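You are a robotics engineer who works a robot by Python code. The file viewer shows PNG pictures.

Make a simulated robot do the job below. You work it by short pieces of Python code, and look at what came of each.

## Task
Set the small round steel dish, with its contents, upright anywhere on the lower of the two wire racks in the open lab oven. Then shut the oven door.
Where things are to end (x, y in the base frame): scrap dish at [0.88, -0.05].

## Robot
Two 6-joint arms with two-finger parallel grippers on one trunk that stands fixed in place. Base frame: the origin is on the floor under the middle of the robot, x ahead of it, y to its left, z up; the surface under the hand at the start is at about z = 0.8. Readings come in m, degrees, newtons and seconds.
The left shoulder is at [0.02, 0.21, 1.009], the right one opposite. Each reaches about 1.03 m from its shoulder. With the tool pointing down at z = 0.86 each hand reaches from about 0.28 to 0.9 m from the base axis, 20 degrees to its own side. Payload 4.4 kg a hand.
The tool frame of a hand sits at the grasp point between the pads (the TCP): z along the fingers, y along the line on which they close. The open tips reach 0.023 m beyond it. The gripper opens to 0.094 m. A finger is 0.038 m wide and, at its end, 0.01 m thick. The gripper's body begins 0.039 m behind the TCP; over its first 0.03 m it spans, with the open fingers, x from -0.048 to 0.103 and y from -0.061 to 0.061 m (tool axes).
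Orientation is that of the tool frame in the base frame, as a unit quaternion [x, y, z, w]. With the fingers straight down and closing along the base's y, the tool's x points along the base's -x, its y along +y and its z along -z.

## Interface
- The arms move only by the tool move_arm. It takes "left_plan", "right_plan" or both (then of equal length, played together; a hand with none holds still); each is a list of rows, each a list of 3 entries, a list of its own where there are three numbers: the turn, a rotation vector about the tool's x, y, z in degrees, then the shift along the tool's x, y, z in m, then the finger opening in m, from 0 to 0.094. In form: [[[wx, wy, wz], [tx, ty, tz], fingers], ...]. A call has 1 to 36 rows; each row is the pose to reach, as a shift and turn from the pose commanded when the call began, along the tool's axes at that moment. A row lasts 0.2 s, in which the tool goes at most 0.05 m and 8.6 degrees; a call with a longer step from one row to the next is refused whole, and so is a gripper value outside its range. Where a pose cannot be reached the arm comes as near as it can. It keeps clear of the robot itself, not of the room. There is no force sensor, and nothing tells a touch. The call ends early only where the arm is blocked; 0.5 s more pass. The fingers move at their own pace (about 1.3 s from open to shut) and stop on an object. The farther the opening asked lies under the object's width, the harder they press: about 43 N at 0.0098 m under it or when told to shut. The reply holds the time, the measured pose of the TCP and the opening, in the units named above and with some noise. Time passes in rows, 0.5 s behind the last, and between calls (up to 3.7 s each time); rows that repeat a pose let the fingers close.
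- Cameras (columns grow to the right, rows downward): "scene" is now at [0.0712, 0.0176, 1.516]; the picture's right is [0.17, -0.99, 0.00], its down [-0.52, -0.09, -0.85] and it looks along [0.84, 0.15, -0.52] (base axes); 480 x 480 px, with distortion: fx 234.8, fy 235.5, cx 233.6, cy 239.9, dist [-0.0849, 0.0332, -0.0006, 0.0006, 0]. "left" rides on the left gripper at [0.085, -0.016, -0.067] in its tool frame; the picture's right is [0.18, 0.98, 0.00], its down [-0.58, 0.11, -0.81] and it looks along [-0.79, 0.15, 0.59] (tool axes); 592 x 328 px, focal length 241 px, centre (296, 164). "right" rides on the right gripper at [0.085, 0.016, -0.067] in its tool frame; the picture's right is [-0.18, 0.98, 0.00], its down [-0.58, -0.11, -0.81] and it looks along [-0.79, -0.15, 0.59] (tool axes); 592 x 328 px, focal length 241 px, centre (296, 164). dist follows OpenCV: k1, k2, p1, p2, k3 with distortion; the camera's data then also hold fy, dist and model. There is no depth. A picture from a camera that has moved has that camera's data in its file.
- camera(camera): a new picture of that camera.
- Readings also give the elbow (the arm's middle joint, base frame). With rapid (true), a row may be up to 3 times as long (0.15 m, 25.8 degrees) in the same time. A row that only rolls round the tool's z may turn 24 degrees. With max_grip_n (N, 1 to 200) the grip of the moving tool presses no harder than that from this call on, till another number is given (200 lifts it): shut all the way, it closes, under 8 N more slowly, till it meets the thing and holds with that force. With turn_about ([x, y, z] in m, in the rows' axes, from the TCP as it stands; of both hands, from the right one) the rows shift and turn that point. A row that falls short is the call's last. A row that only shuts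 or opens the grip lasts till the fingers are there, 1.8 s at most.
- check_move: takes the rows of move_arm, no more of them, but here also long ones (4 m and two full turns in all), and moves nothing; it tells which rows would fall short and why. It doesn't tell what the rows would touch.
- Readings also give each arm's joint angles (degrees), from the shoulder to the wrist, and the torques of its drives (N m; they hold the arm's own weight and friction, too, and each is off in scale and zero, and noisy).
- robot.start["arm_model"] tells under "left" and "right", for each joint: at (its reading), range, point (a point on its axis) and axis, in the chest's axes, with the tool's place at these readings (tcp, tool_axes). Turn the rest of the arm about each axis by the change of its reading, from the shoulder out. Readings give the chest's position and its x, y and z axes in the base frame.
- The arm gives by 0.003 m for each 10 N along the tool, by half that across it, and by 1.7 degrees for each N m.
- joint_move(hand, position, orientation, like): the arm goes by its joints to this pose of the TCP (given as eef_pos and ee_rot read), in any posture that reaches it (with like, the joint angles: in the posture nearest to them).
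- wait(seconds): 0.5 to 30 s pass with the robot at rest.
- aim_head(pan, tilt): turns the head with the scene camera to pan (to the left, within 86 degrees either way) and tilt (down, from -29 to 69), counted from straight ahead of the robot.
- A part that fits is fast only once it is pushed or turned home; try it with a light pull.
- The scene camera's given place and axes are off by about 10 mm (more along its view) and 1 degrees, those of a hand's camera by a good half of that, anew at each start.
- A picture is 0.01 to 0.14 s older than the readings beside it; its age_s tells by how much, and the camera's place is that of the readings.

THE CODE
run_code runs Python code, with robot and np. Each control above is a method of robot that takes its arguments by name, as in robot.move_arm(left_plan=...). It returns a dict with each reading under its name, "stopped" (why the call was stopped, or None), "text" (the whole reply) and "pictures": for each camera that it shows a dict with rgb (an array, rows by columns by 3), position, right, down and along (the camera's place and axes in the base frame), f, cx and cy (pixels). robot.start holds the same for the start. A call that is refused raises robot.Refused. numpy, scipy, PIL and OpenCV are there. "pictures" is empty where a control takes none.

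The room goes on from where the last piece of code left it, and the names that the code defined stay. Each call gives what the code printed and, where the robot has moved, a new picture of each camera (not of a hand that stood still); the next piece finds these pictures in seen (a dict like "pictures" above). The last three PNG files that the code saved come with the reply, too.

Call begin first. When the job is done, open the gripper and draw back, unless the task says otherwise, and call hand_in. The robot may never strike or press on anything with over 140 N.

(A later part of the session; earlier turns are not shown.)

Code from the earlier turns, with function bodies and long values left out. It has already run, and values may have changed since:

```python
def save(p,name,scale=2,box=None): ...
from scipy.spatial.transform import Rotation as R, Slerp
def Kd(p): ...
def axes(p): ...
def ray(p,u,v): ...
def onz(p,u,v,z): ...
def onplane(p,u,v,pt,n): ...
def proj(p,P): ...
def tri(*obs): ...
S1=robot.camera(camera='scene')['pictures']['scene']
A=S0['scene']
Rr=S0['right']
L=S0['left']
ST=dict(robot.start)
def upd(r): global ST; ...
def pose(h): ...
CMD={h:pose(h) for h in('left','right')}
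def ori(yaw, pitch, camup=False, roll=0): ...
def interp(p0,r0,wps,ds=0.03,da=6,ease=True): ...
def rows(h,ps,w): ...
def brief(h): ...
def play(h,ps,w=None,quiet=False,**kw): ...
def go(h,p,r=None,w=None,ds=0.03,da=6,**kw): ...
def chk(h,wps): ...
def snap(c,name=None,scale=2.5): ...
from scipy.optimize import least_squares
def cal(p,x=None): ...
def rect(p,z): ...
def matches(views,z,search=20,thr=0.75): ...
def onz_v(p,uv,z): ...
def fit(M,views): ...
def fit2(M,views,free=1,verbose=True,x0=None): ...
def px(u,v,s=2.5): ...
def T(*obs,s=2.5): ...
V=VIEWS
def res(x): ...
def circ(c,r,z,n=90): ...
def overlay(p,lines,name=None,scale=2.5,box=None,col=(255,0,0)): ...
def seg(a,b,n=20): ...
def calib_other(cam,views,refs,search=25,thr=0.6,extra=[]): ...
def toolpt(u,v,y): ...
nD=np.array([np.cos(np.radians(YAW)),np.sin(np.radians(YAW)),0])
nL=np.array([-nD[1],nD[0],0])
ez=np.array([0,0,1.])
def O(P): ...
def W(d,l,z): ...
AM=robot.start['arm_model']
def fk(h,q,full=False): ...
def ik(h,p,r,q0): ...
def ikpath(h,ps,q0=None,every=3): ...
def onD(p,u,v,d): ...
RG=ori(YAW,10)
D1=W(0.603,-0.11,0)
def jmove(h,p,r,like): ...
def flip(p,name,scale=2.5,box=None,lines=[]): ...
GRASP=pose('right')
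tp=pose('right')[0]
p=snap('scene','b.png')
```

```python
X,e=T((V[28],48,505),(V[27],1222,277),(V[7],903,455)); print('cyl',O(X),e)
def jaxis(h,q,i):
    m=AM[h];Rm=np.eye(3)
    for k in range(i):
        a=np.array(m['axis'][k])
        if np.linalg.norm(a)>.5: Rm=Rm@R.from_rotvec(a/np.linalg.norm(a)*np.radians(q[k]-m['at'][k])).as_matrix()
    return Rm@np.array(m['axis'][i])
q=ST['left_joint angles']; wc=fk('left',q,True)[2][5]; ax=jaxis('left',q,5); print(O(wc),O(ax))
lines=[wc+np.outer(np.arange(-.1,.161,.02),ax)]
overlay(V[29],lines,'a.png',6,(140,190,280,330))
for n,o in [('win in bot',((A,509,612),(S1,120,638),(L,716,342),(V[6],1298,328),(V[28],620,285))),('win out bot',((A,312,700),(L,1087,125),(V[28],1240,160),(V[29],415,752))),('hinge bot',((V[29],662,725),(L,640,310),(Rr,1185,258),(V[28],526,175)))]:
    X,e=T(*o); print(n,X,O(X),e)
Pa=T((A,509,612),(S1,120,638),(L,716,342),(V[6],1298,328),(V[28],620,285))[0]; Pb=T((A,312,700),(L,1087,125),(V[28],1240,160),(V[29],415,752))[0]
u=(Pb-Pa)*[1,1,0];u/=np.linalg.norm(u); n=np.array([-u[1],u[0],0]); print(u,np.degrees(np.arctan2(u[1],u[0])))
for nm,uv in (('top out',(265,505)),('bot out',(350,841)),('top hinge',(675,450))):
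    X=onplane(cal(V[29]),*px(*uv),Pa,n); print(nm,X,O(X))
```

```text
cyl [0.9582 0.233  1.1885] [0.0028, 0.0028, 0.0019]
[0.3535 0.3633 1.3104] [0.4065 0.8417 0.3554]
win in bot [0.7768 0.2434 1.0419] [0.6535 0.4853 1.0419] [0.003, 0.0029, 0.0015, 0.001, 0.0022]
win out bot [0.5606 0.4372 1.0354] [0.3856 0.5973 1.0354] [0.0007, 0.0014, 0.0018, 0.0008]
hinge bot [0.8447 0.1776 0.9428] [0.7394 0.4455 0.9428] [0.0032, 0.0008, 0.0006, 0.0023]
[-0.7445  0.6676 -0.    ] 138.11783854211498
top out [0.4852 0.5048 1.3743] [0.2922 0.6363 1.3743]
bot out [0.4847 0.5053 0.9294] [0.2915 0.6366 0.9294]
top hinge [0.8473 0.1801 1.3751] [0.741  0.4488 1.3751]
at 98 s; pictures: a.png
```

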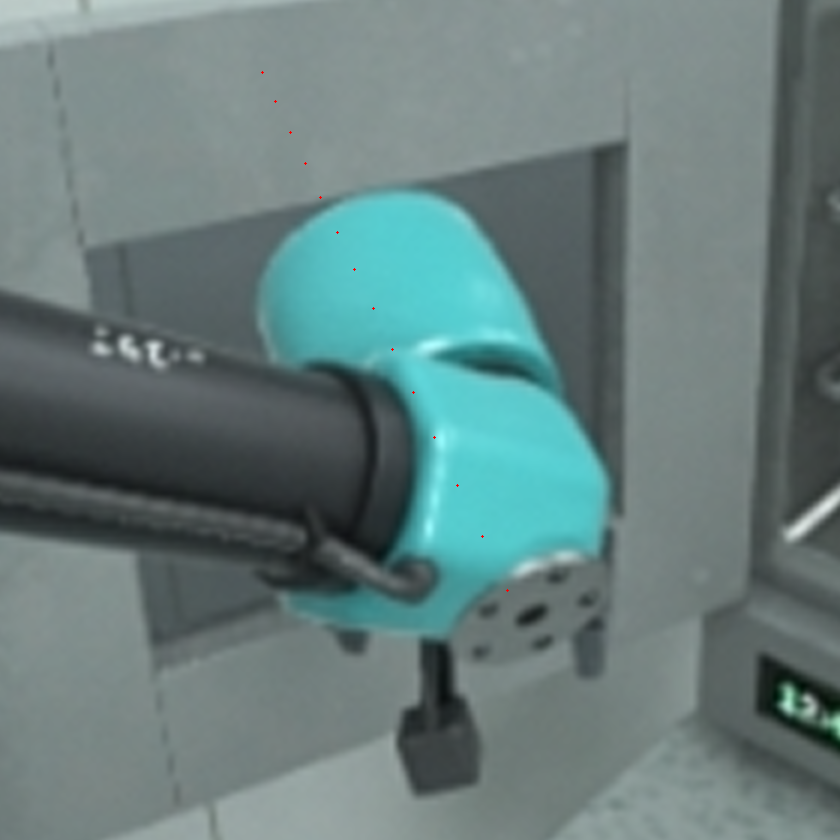

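```python
go('left',W(0.33,0.44,1.28),ori(-30,70))
upd(robot.aim_head(pan=-5,tilt=30))
go('right',W(0.62,-0.08,1.135),RG,ds=0.02)
go('right',W(0.67,0.242,1.134),RG,ds=0.02)
go('right',W(0.715,0.242,1.134),RG,ds=0.012)
q=ST['right_joint angles']; print(O(fk('right',q,True)[2][5]),O(jaxis('right',q,5)))
p=snap('right')
def rackl(z,d=0.781): return seg(W(d,0.05,z),W(d,0.43,z),80)
overlay(p,[rackl(1.094),rackl(1.084),rackl(1.204),rackl(1.214)],'a.png')
snap('scene','b.png');
```

```text
left t 100.2 p [0.4562 0.3077 1.2798] err [-0.0001  0.0007 -0.0002] rerr [ 0.1  0.  -0. ] w 0.0939 q [-14.8, -4.4, 0.0, 105.7, -14.9, 64.9, -13.6] elb [0.0236, 0.3675, 1.4499] tq [-5.68, -11.82, -0.93, -7.86, -0.96, -0.23, 0.06] stop None
right t 104.4 p [ 0.5585 -0.28    1.1351] err [-0.0007 -0.0006  0.0001] rerr [-0.1  0.3  0. ] w 0.0906 q [-14.2, 13.3, 0.0, 127.9, 44.2, -56.6, -45.1] elb [0.1629, -0.3279, 1.4428] tq [-4.83, -11.79, 0.31, -11.58, -1.13, -0.87, 0.0] stop None
right t 108.7 p [0.7114 0.0084 1.1341] err [-0.0009  0.0002  0.0001] rerr [-0.1  0.2 -0.2] w 0.0906 q [-33.2, 43.0, 0.0, 88.2, 67.4, -61.9, -63.2] elb [0.3138, -0.1361, 1.3693] tq [-6.97, -22.34, 0.41, -13.51, -1.15, -0.38, 0.02] stop None
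right t 110.3 p [ 0.7548 -0.0051  1.1345] err [-0.      0.0015  0.0005] rerr [-0.2  0.2 -0.1] w 0.0906 q [-30.1, 45.3, 0.0, 81.8, 67.1, -58.2, -66.5] elb [0.3317, -0.1444, 1.3534] tq [-7.55, -23.09, 0.43, -14.36, -1.16, -0.3, -0.01] stop None
[0.5393 0.242  1.1647] [0.1623 0.4018 0.9012]
view 30 right
view 31 scene
at 110 s; pictures: scene, right, left, a.png, b.png
```

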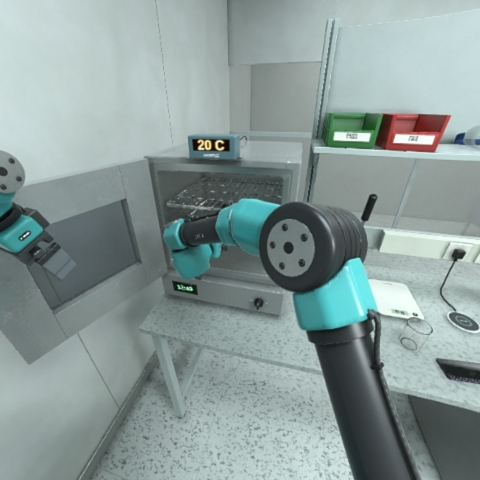

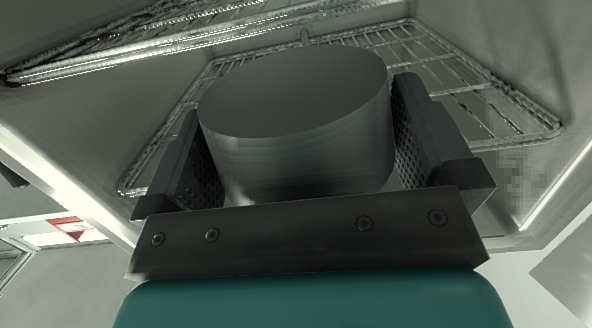

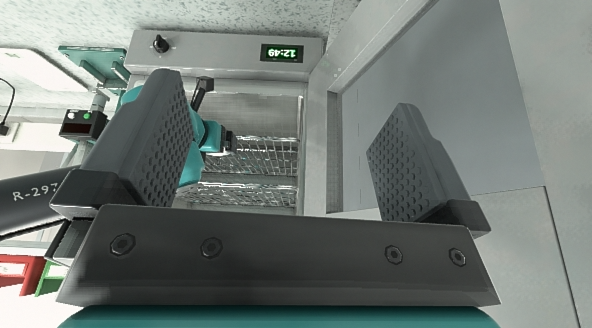

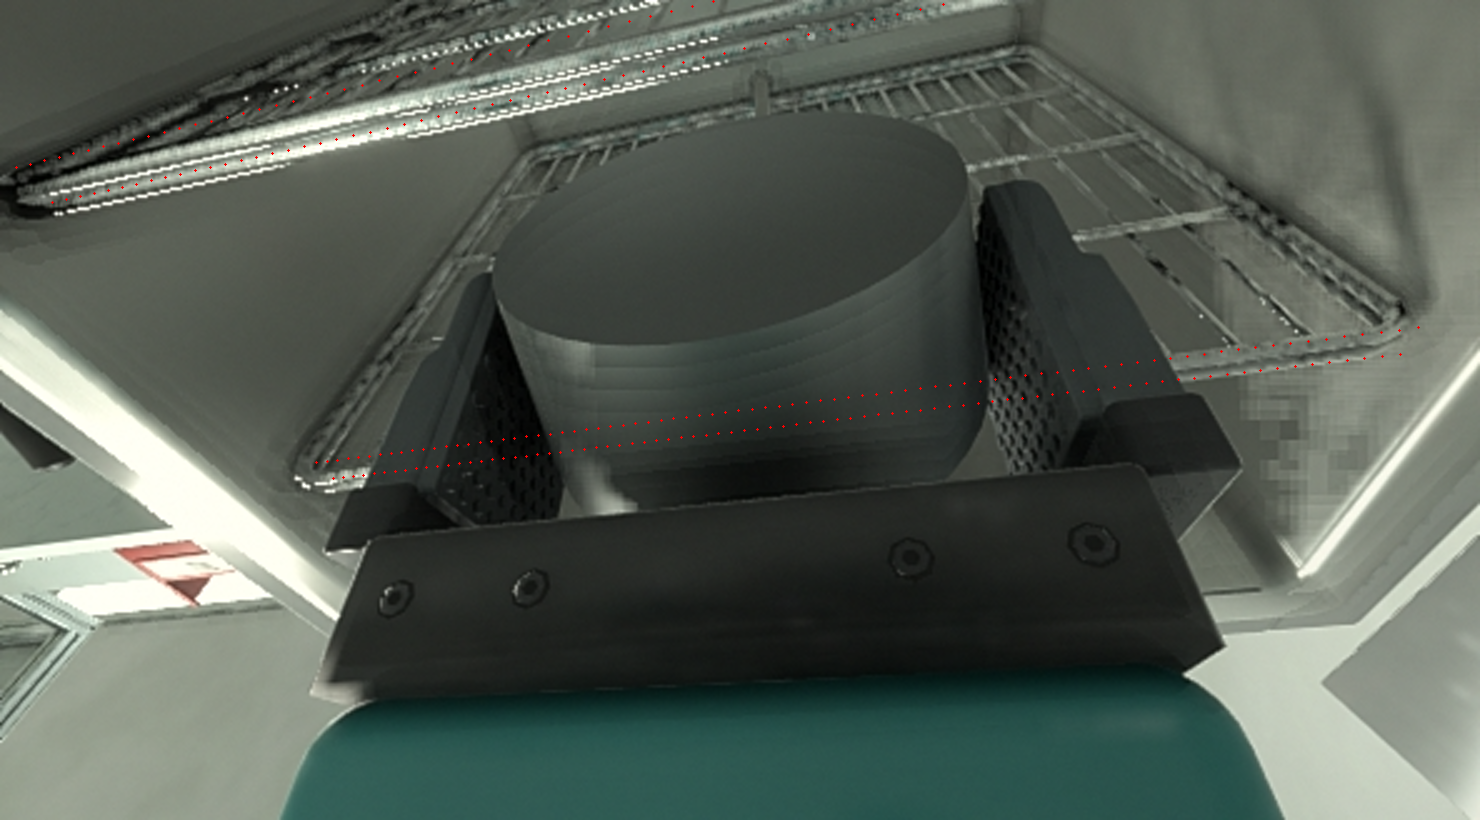

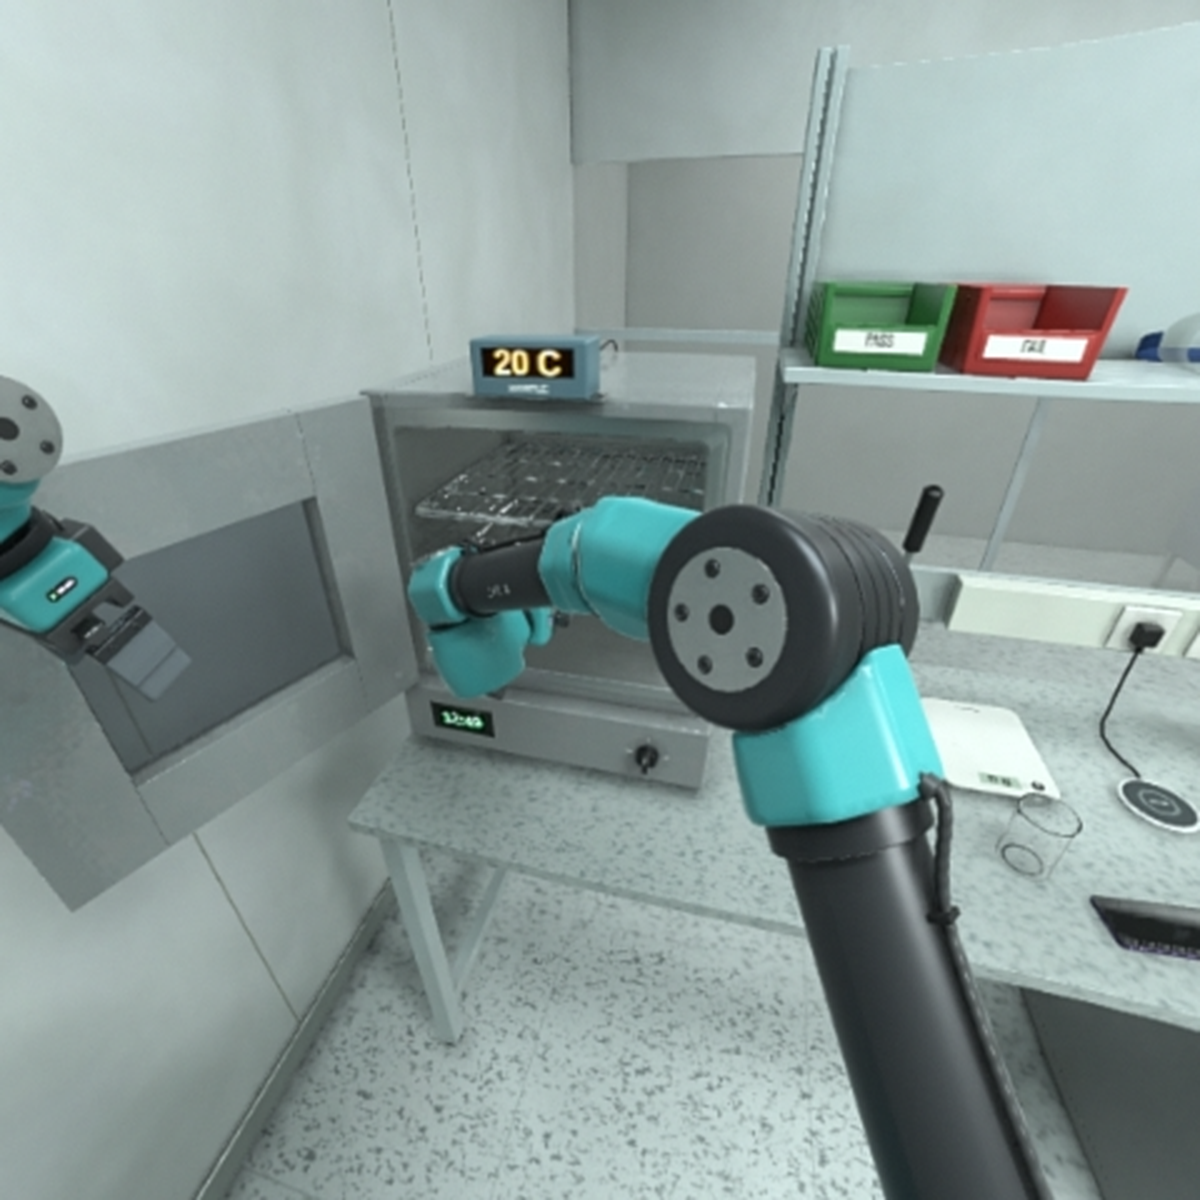

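```python
go('right',W(0.715,0.242,1.155),RG,ds=0.008); 
go('right',W(0.76,0.242,1.15),RG,ds=0.008); p=snap('right'); overlay(p,[rackl(1.094),rackl(1.084),rackl(1.204),rackl(1.214)],'a.png')
go('right',W(0.70,0.242,1.15),RG,ds=0.01)
go('right',W(0.70,0.242,1.10),RG,ds=0.01); p=snap('right'); overlay(p,[rackl(1.094),rackl(1.084),rackl(1.204),rackl(1.214)],'b.png');
```

```text
right t 111.6 p [ 0.7535 -0.0069  1.1544] err [-0.0013 -0.0003 -0.0006] rerr [-0.1  0.3  0. ] w 0.0906 q [-30.5, 44.1, 0.0, 80.4, 68.9, -57.4, -69.4] elb [0.3267, -0.1458, 1.359] tq [-7.67, -22.83, 0.5, -14.57, -1.11, -0.36, -0.01] stop None
right t 113.5 p [ 0.7985 -0.0219  1.1503] err [ 0.0012 -0.0005  0.0003] rerr [-0.1  0.1  0. ] w 0.0906 q [-27.4, 47.3, 0.0, 73.3, 69.1, -53.6, -72.8] elb [0.3484, -0.1485, 1.3371] tq [-8.11, -24.39, 0.45, -14.27, -1.09, -0.15, 0.0] stop None
view 32 right
right t 115.6 p [ 0.7416 -0.001   1.15  ] err [0.001  0.0007 0.    ] rerr [-0.1  0.1  0. ] w 0.0906 q [-31.4, 43.5, 0.0, 82.9, 68.3, -58.8, -67.6] elb [0.3193, -0.1415, 1.3616] tq [-7.81, -21.87, 0.3, -14.54, -0.98, -0.34, -0.05] stop None
right t 117.3 p [ 0.7406 -0.0013  1.0998] err [-0.      0.0004 -0.0002] rerr [-0.1  0.1  0. ] w 0.0906 q [-30.4, 46.8, 0.0, 85.6, 64.4, -60.5, -61.0] elb [0.3373, -0.135, 1.3474] tq [-7.78, -23.36, 0.56, -13.56, -1.06, -0.56, -0.04] stop None
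view 33 right
at 117 s; pictures: scene, right, a.png, b.png
```

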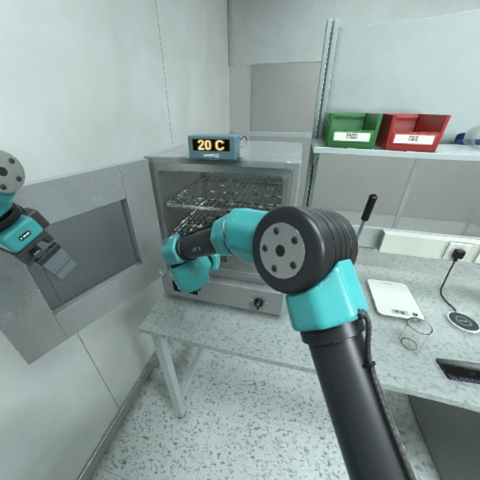

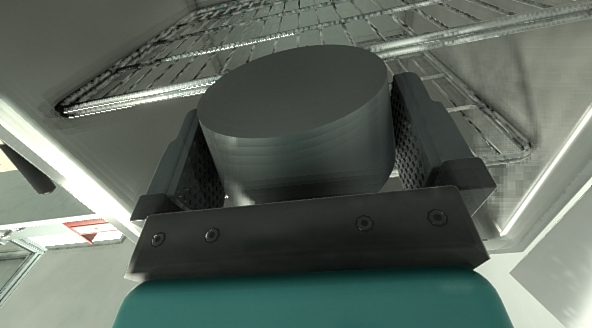

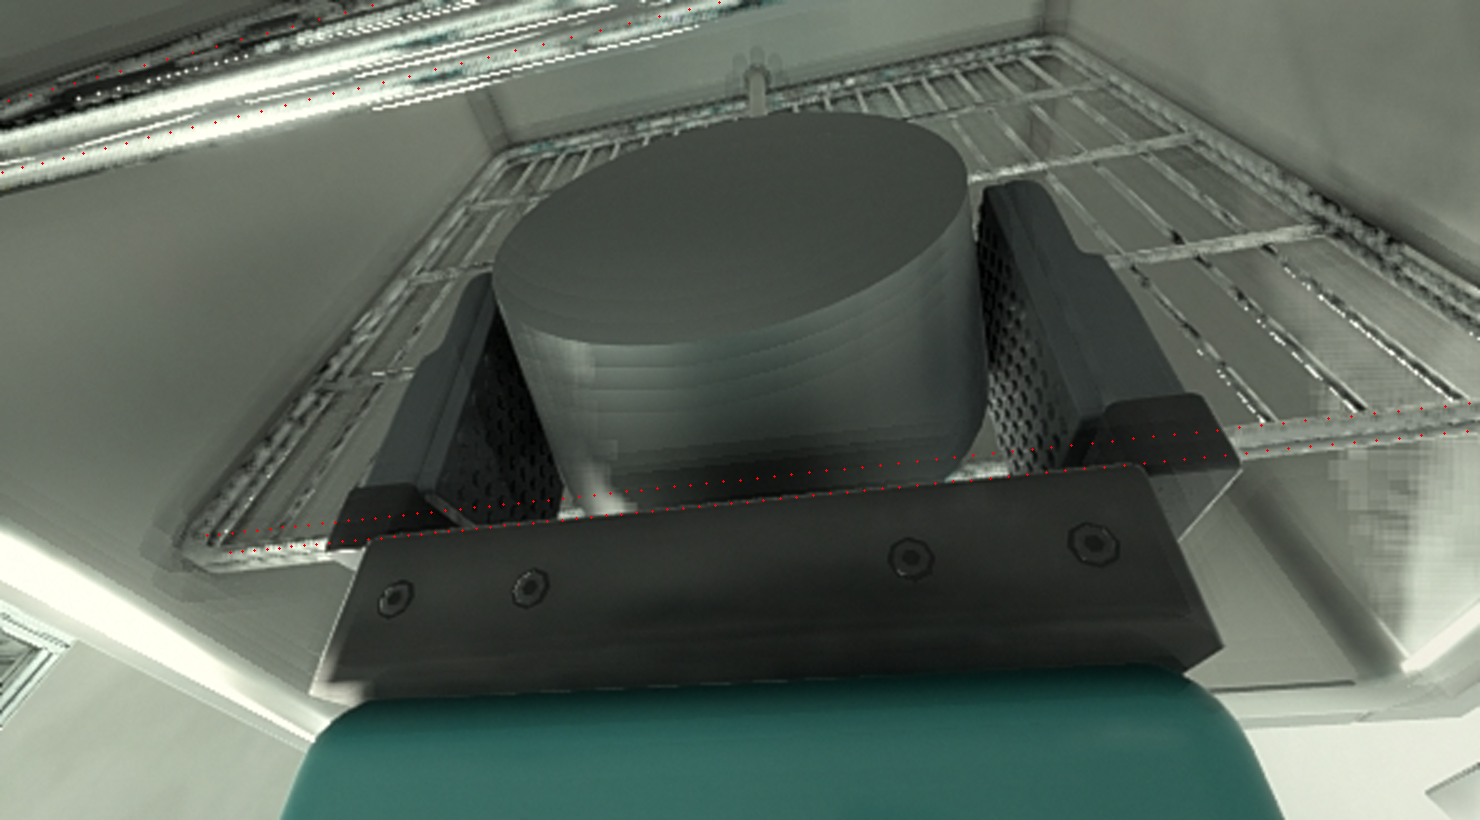

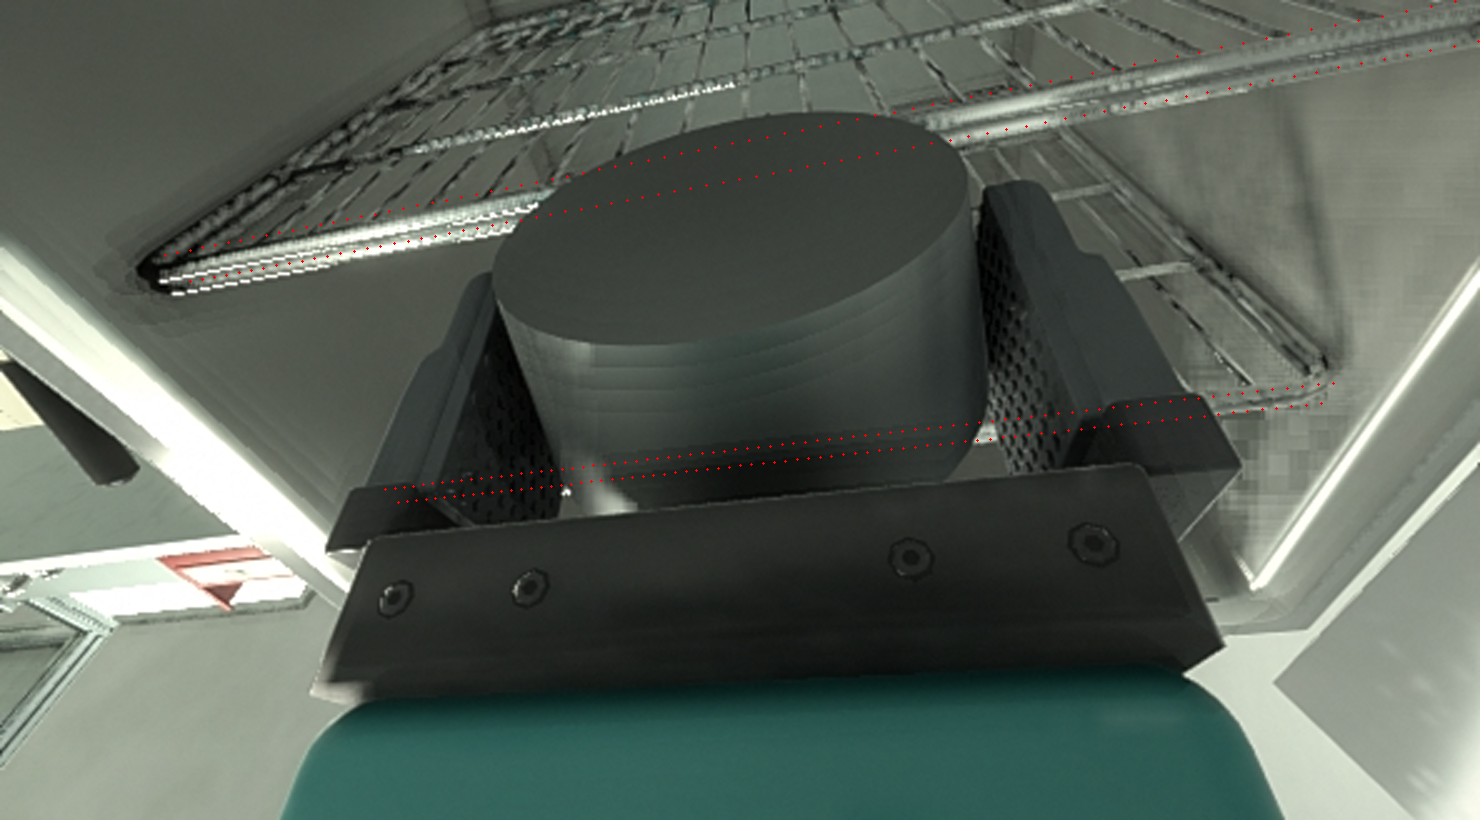

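```python
def fitbar(obs,z0):
    def res(x):
        out=[]
        for k,u,v in obs:
            o,r=ray(cal(V[k]),*px(u,v)); a=W(x[0],0.24,x[1]); b=nL+x[2]*nD+x[3]*ez; n=np.cross(r,b); out.append((o-a)@n/np.linalg.norm(n))
        return np.r_[out,x[3]*0.1]
    s=least_squares(res,[.78,z0,0,0]); print(s.x,s.fun.round(4))
fitbar([(30,60,214),(30,400,137),(30,720,65),(30,990,11),(32,5,192),(32,380,109),(32,690,30),(33,180,294),(33,400,253),(33,520,231),(33,1000,144),(33,1300,79),(33,1470,41)],1.094)
fitbar([(30,330,466),(30,1200,349),(30,1350,331),(32,230,545),(32,1260,422),(32,1450,401),(33,1230,398),(33,985,425),(32,985,462)],1.204)
```

```text
[0.783  1.0973 0.027  0.0023] [-0.0002 -0.0004 -0.0005  0.0007  0.      0.0007 -0.0002 -0.0005 -0.0001
  0.0003  0.0017 -0.0001 -0.0013  0.0002]
[0.7718 1.1961 0.0155 0.0004] [-0.0001 -0.0006 -0.0001 -0.0001 -0.0013 -0.0011  0.0018  0.0008  0.0007
  0.    ]
at 117 s; pictures: none, as the robot has not moved
```

```python
go('right',W(0.70,0.242,1.138),RG,ds=0.01)
go('right',W(0.795,0.242,1.138),RG,ds=0.008)
snap('right','a.png',2)
p=snap('left'); flip(p,'b.png',6,(160,60,330,220))
```

```text
right t 118.8 p [ 0.7404 -0.0008  1.1379] err [-0.0002  0.0009 -0.0001] rerr [-0.1  0.1  0. ] w 0.0906 q [-31.2, 44.2, 0.0, 83.7, 67.5, -59.2, -66.0] elb [0.3246, -0.1406, 1.3589] tq [-7.31, -22.46, 0.37, -13.86, -1.01, -0.35, -0.05] stop None
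right t 121.9 p [ 0.8296 -0.032   1.1379] err [-0.0008  0.0009 -0.0001] rerr [-0.1  0.3  0. ] w 0.0906 q [-25.1, 50.4, 0.0, 67.6, 69.2, -50.8, -74.9] elb [0.3692, -0.1467, 1.3142] tq [-8.7, -25.65, 0.48, -14.73, -1.04, -0.09, 0.0] stop None
view 34 right
view 35 left
at 122 s; pictures: scene, right, a.png, b.png
```

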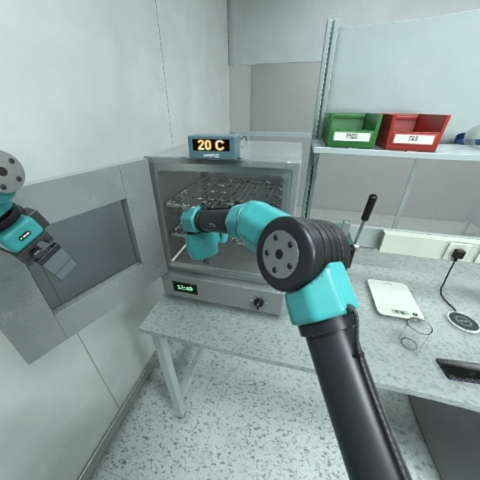

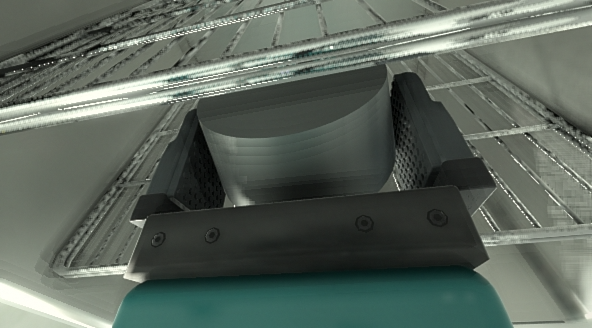

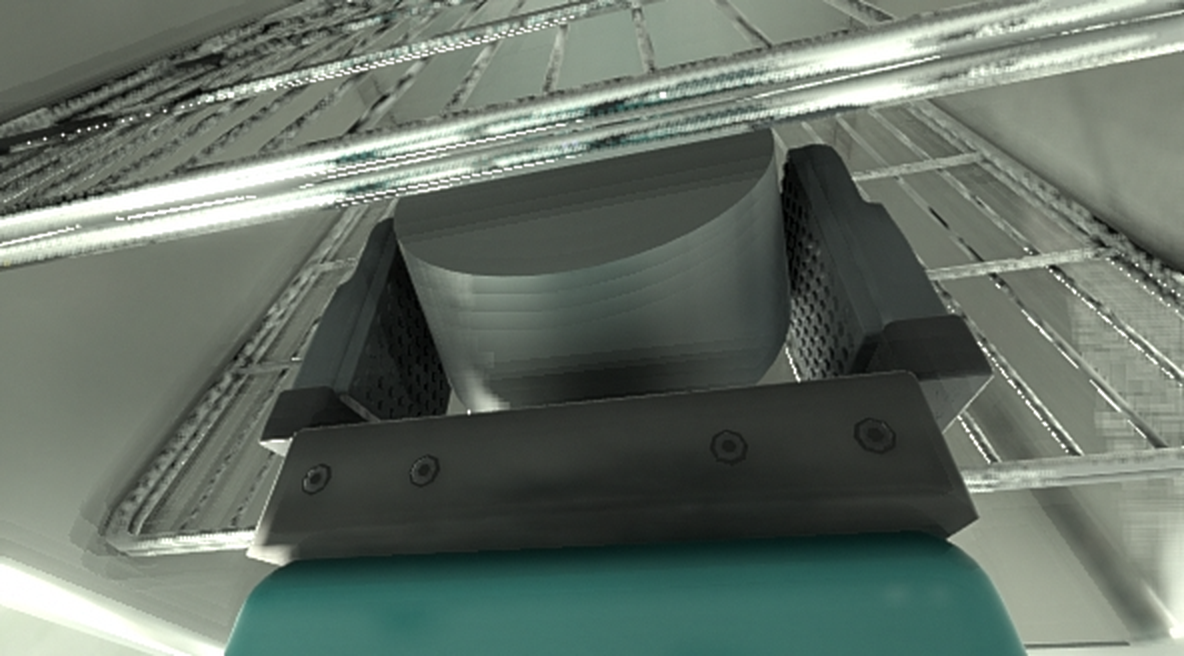

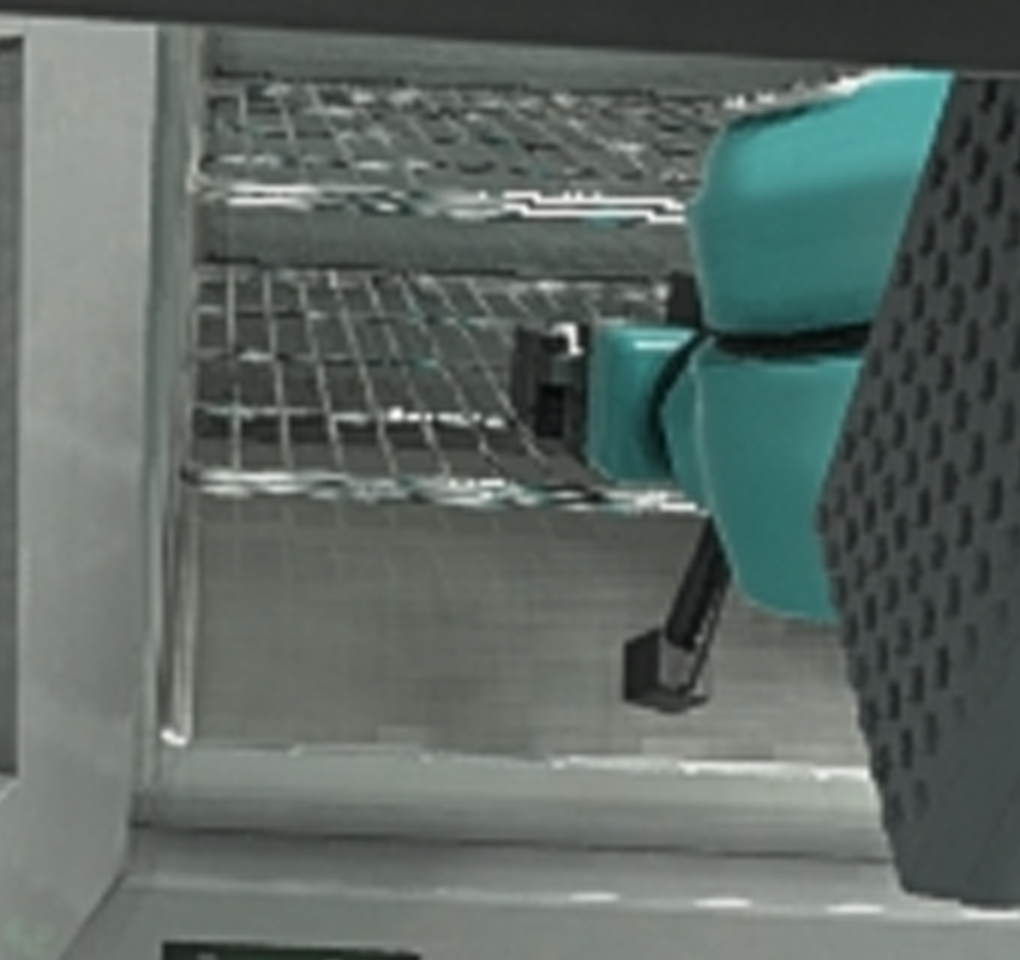

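```python
go('right',W(0.837,0.242,1.136),RG,ds=0.006)
snap('right','a.png',2)
base=np.array(ST['right_joint torques'])
for z in (1.133,1.131,1.129,1.1275,1.126,1.1245,1.123):
    play('right',[(W(0.837,0.242,z),RG)]*2,quiet=True)
    t=np.array(ST['right_joint torques']); print(z,O(pose('right')[0]),t,(t-base).round(2))
    if z==1.133: base=t
    elif t[1]-base[1]>2.0 and t[3]-base[3]>1.0: break
snap('right','b.png',2);
```

```text
right t 124.4 p [ 0.8702 -0.0471  1.1381] err [ 0.0002 -0.0004  0.0021] rerr [-0.1  0.3  0.1] w 0.0906 q [-22.6, 54.0, 0.0, 58.6, 71.9, -46.9, -80.5] elb [0.3906, -0.1471, 1.2883] tq [-8.78, -26.42, 0.27, -15.15, -0.8, 0.03, -0.03] stop None
view 36 right
1.133 [0.837  0.2409 1.1333] [ -8.83 -26.67   0.32 -15.58  -0.91  -0.03  -0.02] [-0.05 -0.25  0.05 -0.43 -0.11 -0.06  0.01]
1.131 [0.8364 0.2431 1.1325] [ -8.81 -26.87   0.47 -15.16  -0.9   -0.16  -0.02] [ 0.02 -0.2   0.15  0.42  0.01 -0.13  0.  ]
1.129 [0.8364 0.2417 1.1286] [ -9.05 -26.62   0.51 -15.14  -0.97  -0.19   0.01] [-0.22  0.05  0.19  0.44 -0.06 -0.16  0.03]
1.1275 [0.8377 0.2414 1.1278] [ -9.08 -26.73   0.41 -15.02  -0.98  -0.17   0.  ] [-0.25 -0.06  0.09  0.56 -0.07 -0.14  0.02]
1.126 [0.8365 0.2423 1.1275] [ -8.67 -25.61   0.37 -13.71  -0.76  -0.16  -0.01] [ 0.16  1.06  0.05  1.87  0.15 -0.13  0.01]
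1.1245 [0.8365 0.2423 1.1275] [ -7.94 -23.67   0.43 -11.43  -0.21  -0.03   0.01] [0.89 3.   0.11 4.15 0.7  0.   0.03]
view 37 right
at 128 s; pictures: scene, right, a.png, b.png
```

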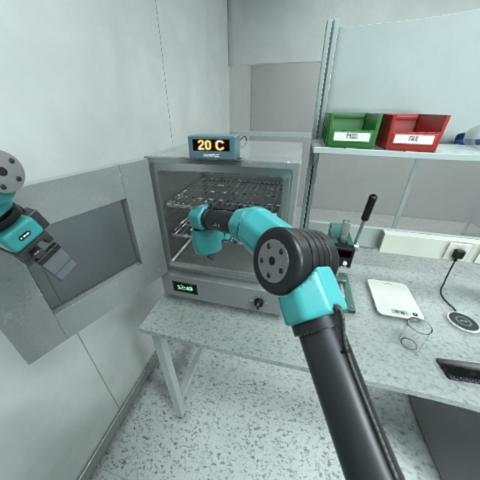

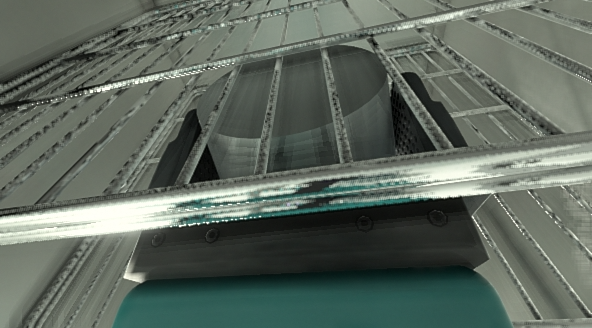

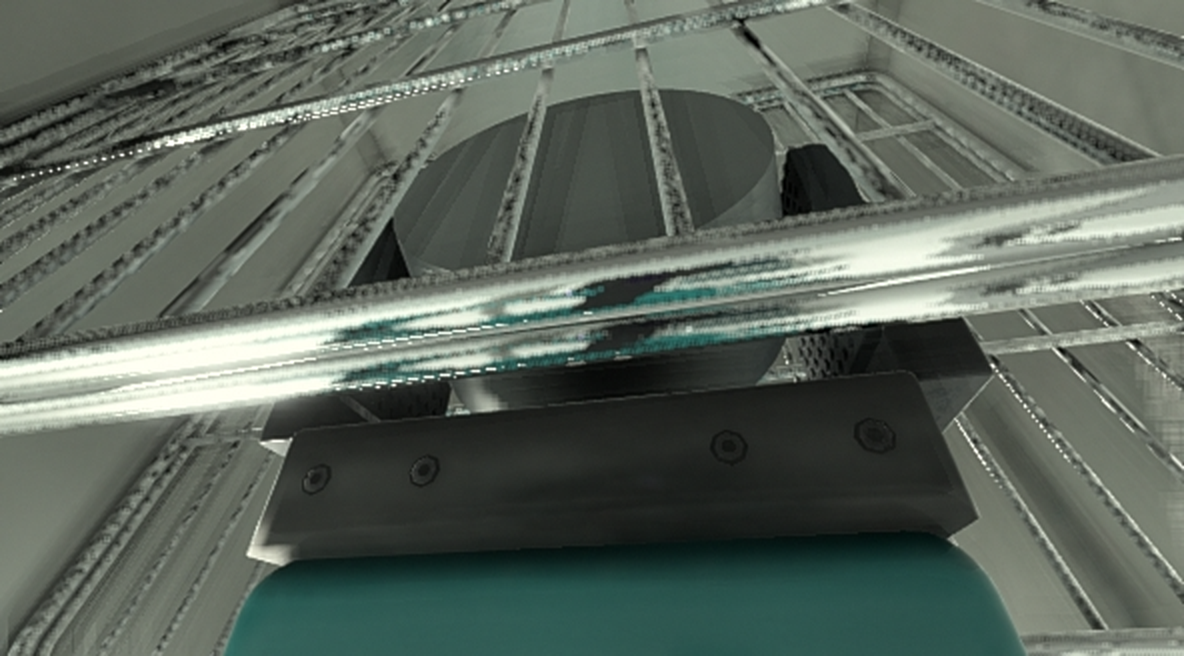

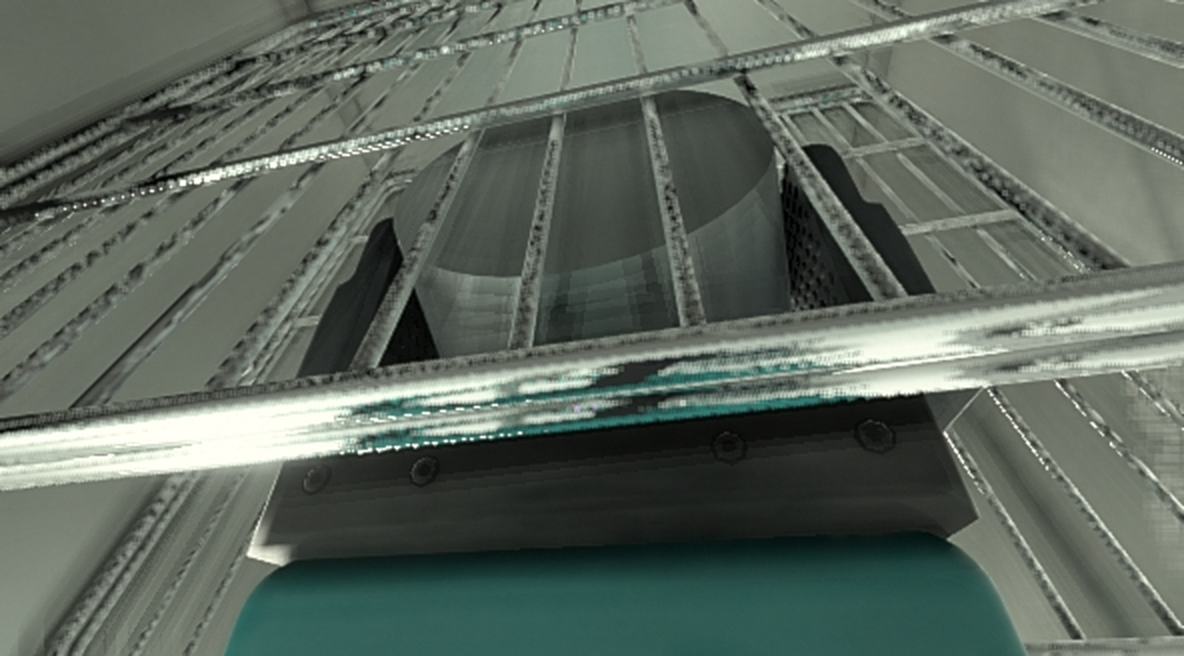

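```python
play('right',[(W(0.837,0.242,1.127),RG)]*2)
play('right',[CMD['right']]*3,w=0.094)
snap('right','a.png',2)
go('right',W(0.79,0.242,1.130),RG,ds=0.005)
go('right',W(0.69,0.242,1.132),RG,ds=0.015)
p=snap('right'); DF=W(0.849,0.242,0)
overlay(p,[circ(DF,0.0455,1.137,60),circ(DF,0.039,1.096,60)],'b.png'); print(DF)
```

```text
right t 128.1 p [ 0.8696 -0.0463  1.1275] err [-0.0004  0.0004  0.0005] rerr [-0.2  0.1 -0.2] w 0.0906 q [-22.4, 54.5, 0.0, 59.5, 70.6, -47.2, -78.7] elb [0.394, -0.1459, 1.2882] tq [-8.7, -26.04, 0.36, -14.83, -0.71, -0.04, -0.02] stop None
right t 128.9 p [ 0.8696 -0.0463  1.1275] err [-0.0004  0.0004  0.0005] rerr [-0.1  0.1  0. ] w 0.0938 q [-22.4, 54.5, 0.0, 59.5, 70.5, -47.2, -78.7] elb [0.394, -0.1459, 1.2882] tq [-8.98, -26.58, 0.42, -14.99, -0.78, -0.05, -0.03] stop None
view 38 right
right t 131.7 p [ 0.8254 -0.0302  1.1309] err [-0.0002  0.0011  0.0009] rerr [-0.2  0.2  0.1] w 0.0938 q [-25.3, 50.5, 0.0, 69.0, 68.2, -51.5, -73.1] elb [0.3716, -0.1443, 1.3143] tq [-8.21, -24.68, 0.5, -14.82, -0.81, -0.29, -0.05] stop None
right t 134.0 p [0.7298 0.0005 1.1322] err [-0.0014 -0.0011  0.0002] rerr [-0.1  0.1  0. ] w 0.0938 q [-31.7, 44.1, 0.0, 85.4, 66.9, -60.2, -64.4] elb [0.3189, -0.1389, 1.3609] tq [-6.95, -21.9, 0.34, -13.23, -1.03, -0.39, 0.01] stop None
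view 39 right
[ 0.8814 -0.0507  0.    ]
at 134 s; pictures: scene, right, a.png, b.png
```

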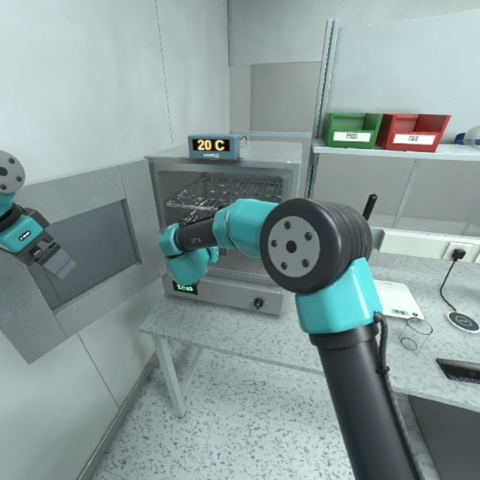

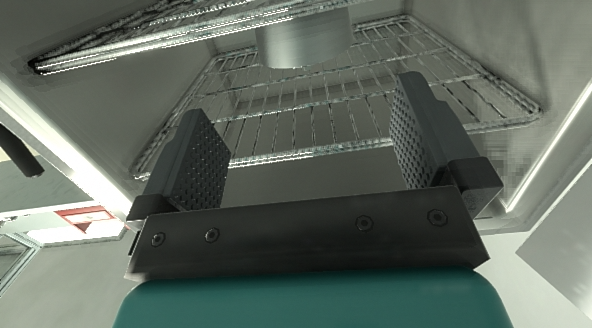

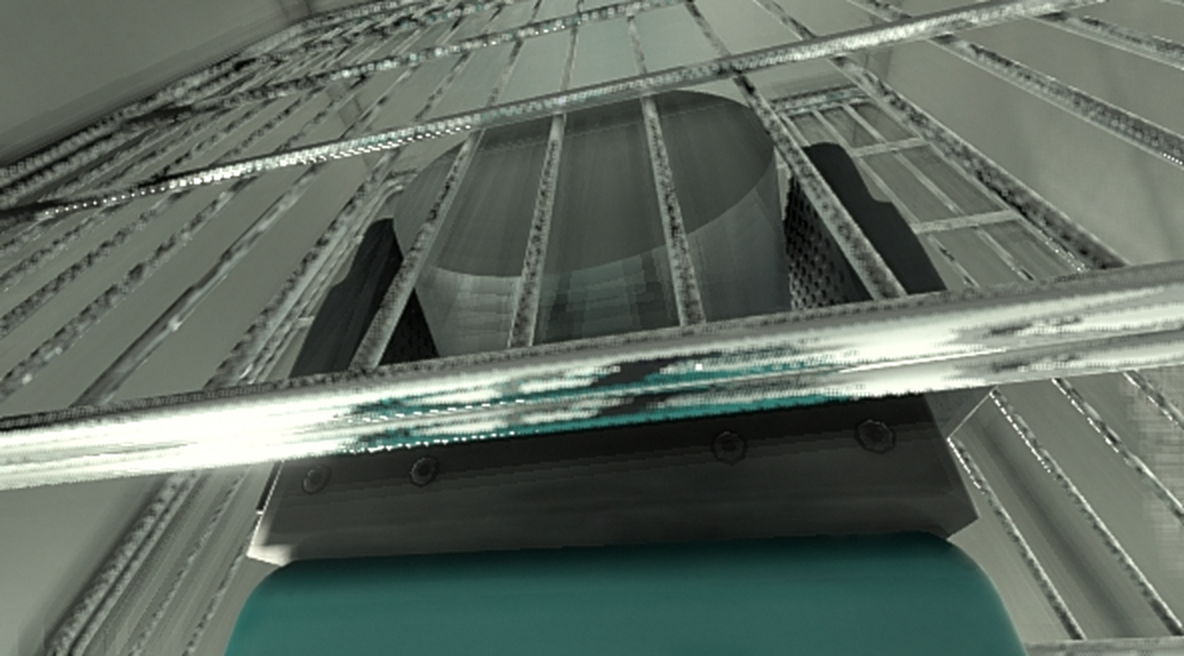

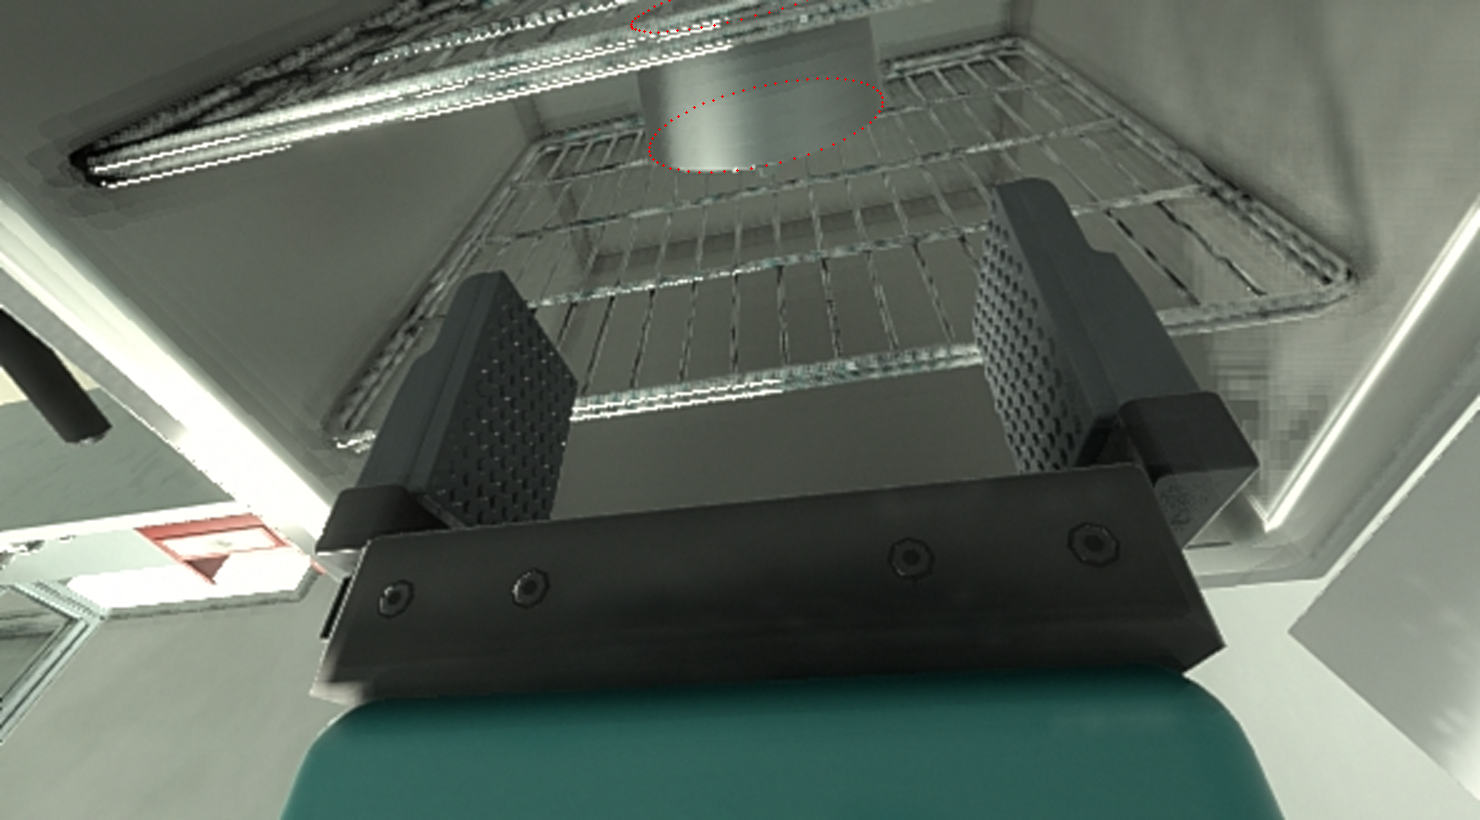

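```python
go('right',W(0.64,0.15,1.14),RG)
go('right',W(0.58,-0.28,1.15),RG)
upd(robot.aim_head(pan=5,tilt=25))
p=snap('scene'); save(p,'a.png',7,(190,180,350,300))
p=snap('left'); flip(p,'b.png',6,(160,60,330,220))
```

```text
right t 135.6 p [ 0.6551 -0.0696  1.1416] err [ 0.0014 -0.0008  0.0016] rerr [-0.1  0.1  0. ] w 0.0938 q [-30.7, 32.9, 0.0, 103.9, 62.4, -62.7, -56.5] elb [0.2689, -0.1986, 1.4088] tq [-6.14, -17.36, 0.29, -13.1, -0.87, -0.44, -0.06] stop None
right t 139.4 p [ 0.4567 -0.455   1.1497] err [ 0.001   0.0002 -0.0003] rerr [-0.1  0.1  0. ] w 0.0938 q [10.2, -4.0, 0.0, 138.2, 16.6, -42.3, -31.0] elb [0.0271, -0.3704, 1.4509] tq [-2.55, -8.28, 0.3, -11.75, -0.87, -0.94, -0.07] stop None
view 40 scene
view 41 left
at 140 s; pictures: scene, right, a.png, b.png
```

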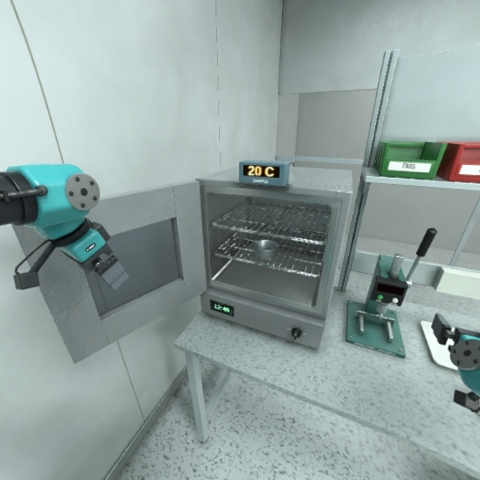

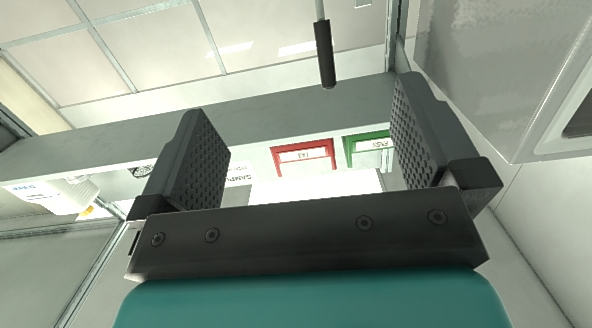

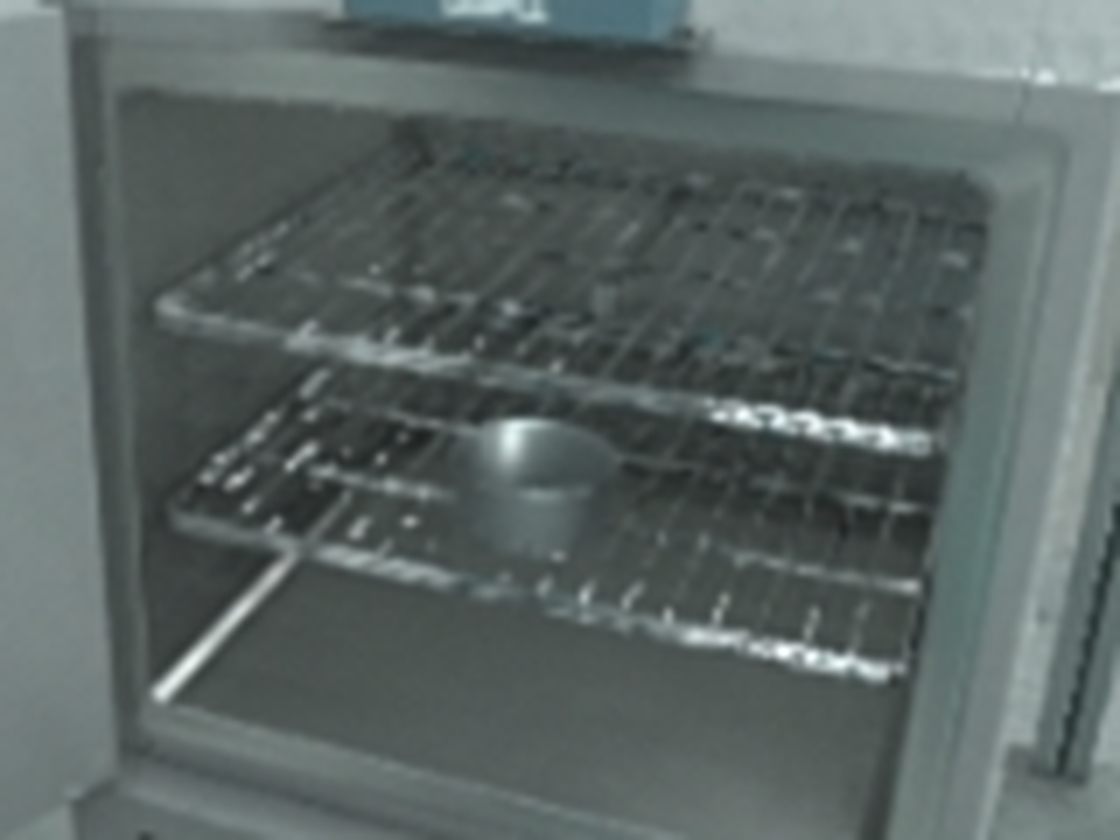

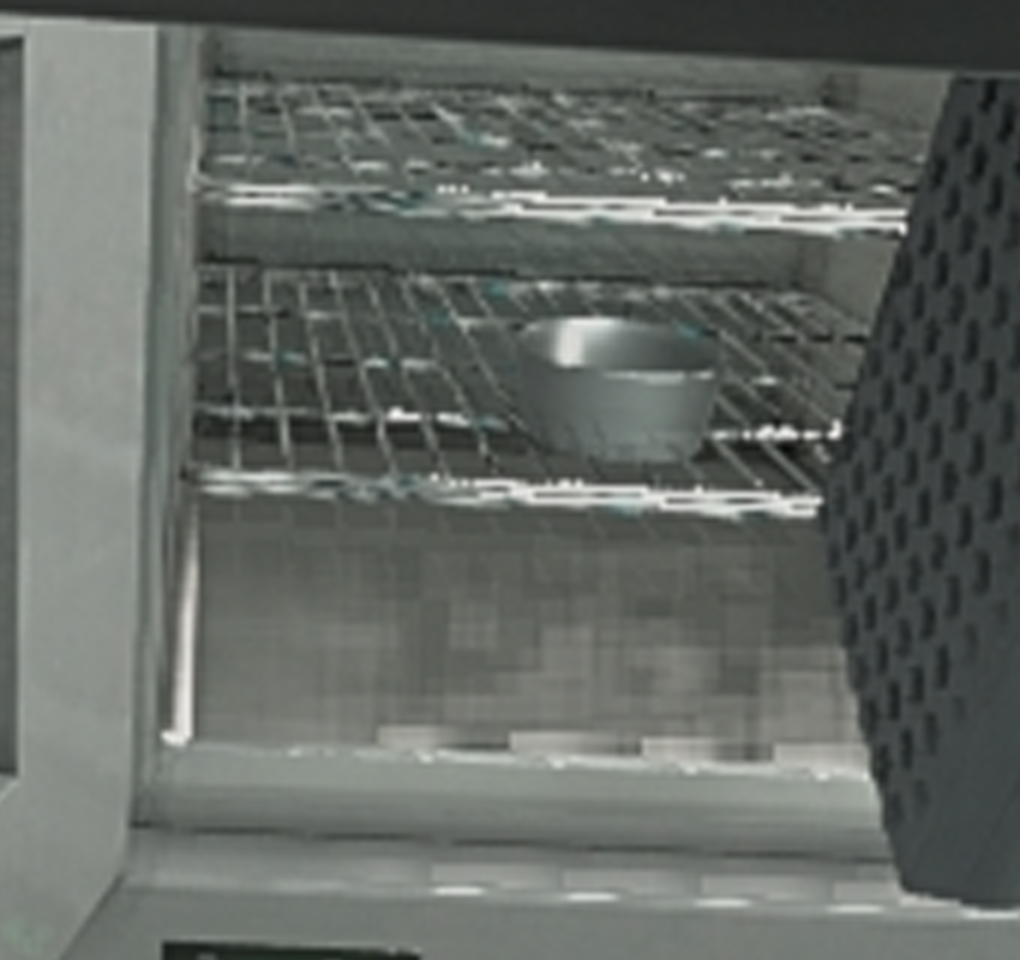

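```python
for uv in ((345,1060),(430,945),(505,850)): print('wall foot',O(onz(cal(A),*px(*uv),0)))
print('seam',[O(T(*o)[0]) for o in [((V[29],468,1003),(A,407,932))]])
go('left',W(0.50,0.30,1.30),ori(-19,85))
go('left',W(0.655,0.26,1.29),ori(-19,88))
p=snap('left'); flip(p,'a.png',6,(190,40,400,210))
go('left',W(0.45,0.33,1.35),ori(-10,90))
```

```text
wall foot [0.2685 0.7689 0.    ]
wall foot [0.5601 0.7731 0.    ]
wall foot [0.8862 0.7655 0.    ]
seam [array([0.4022, 0.5996, 0.4653])]
left t 142.8 p [0.5707 0.1171 1.3   ] err [-0.0001 -0.0018  0.    ] rerr [-0.  -0.2 -0.1] w 0.0939 q [-30.9, 21.2, 0.0, 80.3, -18.5, 84.1, 13.8] elb [0.1987, 0.2531, 1.4424] tq [-10.11, -27.39, -0.72, -7.44, -0.87, -0.05, -0.11] stop None
left t 144.8 p [0.7044 0.0305 1.29  ] err [0.0003 0.0004 0.    ] rerr [-0.3 -0.  -0. ] w 0.0939 q [-30.6, 50.3, 0.0, 33.4, -18.0, 103.8, 8.0] elb [0.3543, 0.1165, 1.3271] tq [-14.69, -45.15, -0.37, -7.54, -1.02, -0.04, 0.01] stop None
view 42 left
left t 147.3 p [0.5313 0.1643 1.3493] err [-0.0022  0.0006 -0.0007] rerr [-0.3  0.1 -0.3] w 0.0939 q [-30.1, 17.4, 0.0, 76.4, -17.1, 96.1, 19.5] elb [0.1735, 0.2748, 1.4453] tq [-9.73, -23.28, -1.15, -7.15, -0.96, 0.0, 0.04] stop None
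at 147 s; pictures: scene, left, a.png
```

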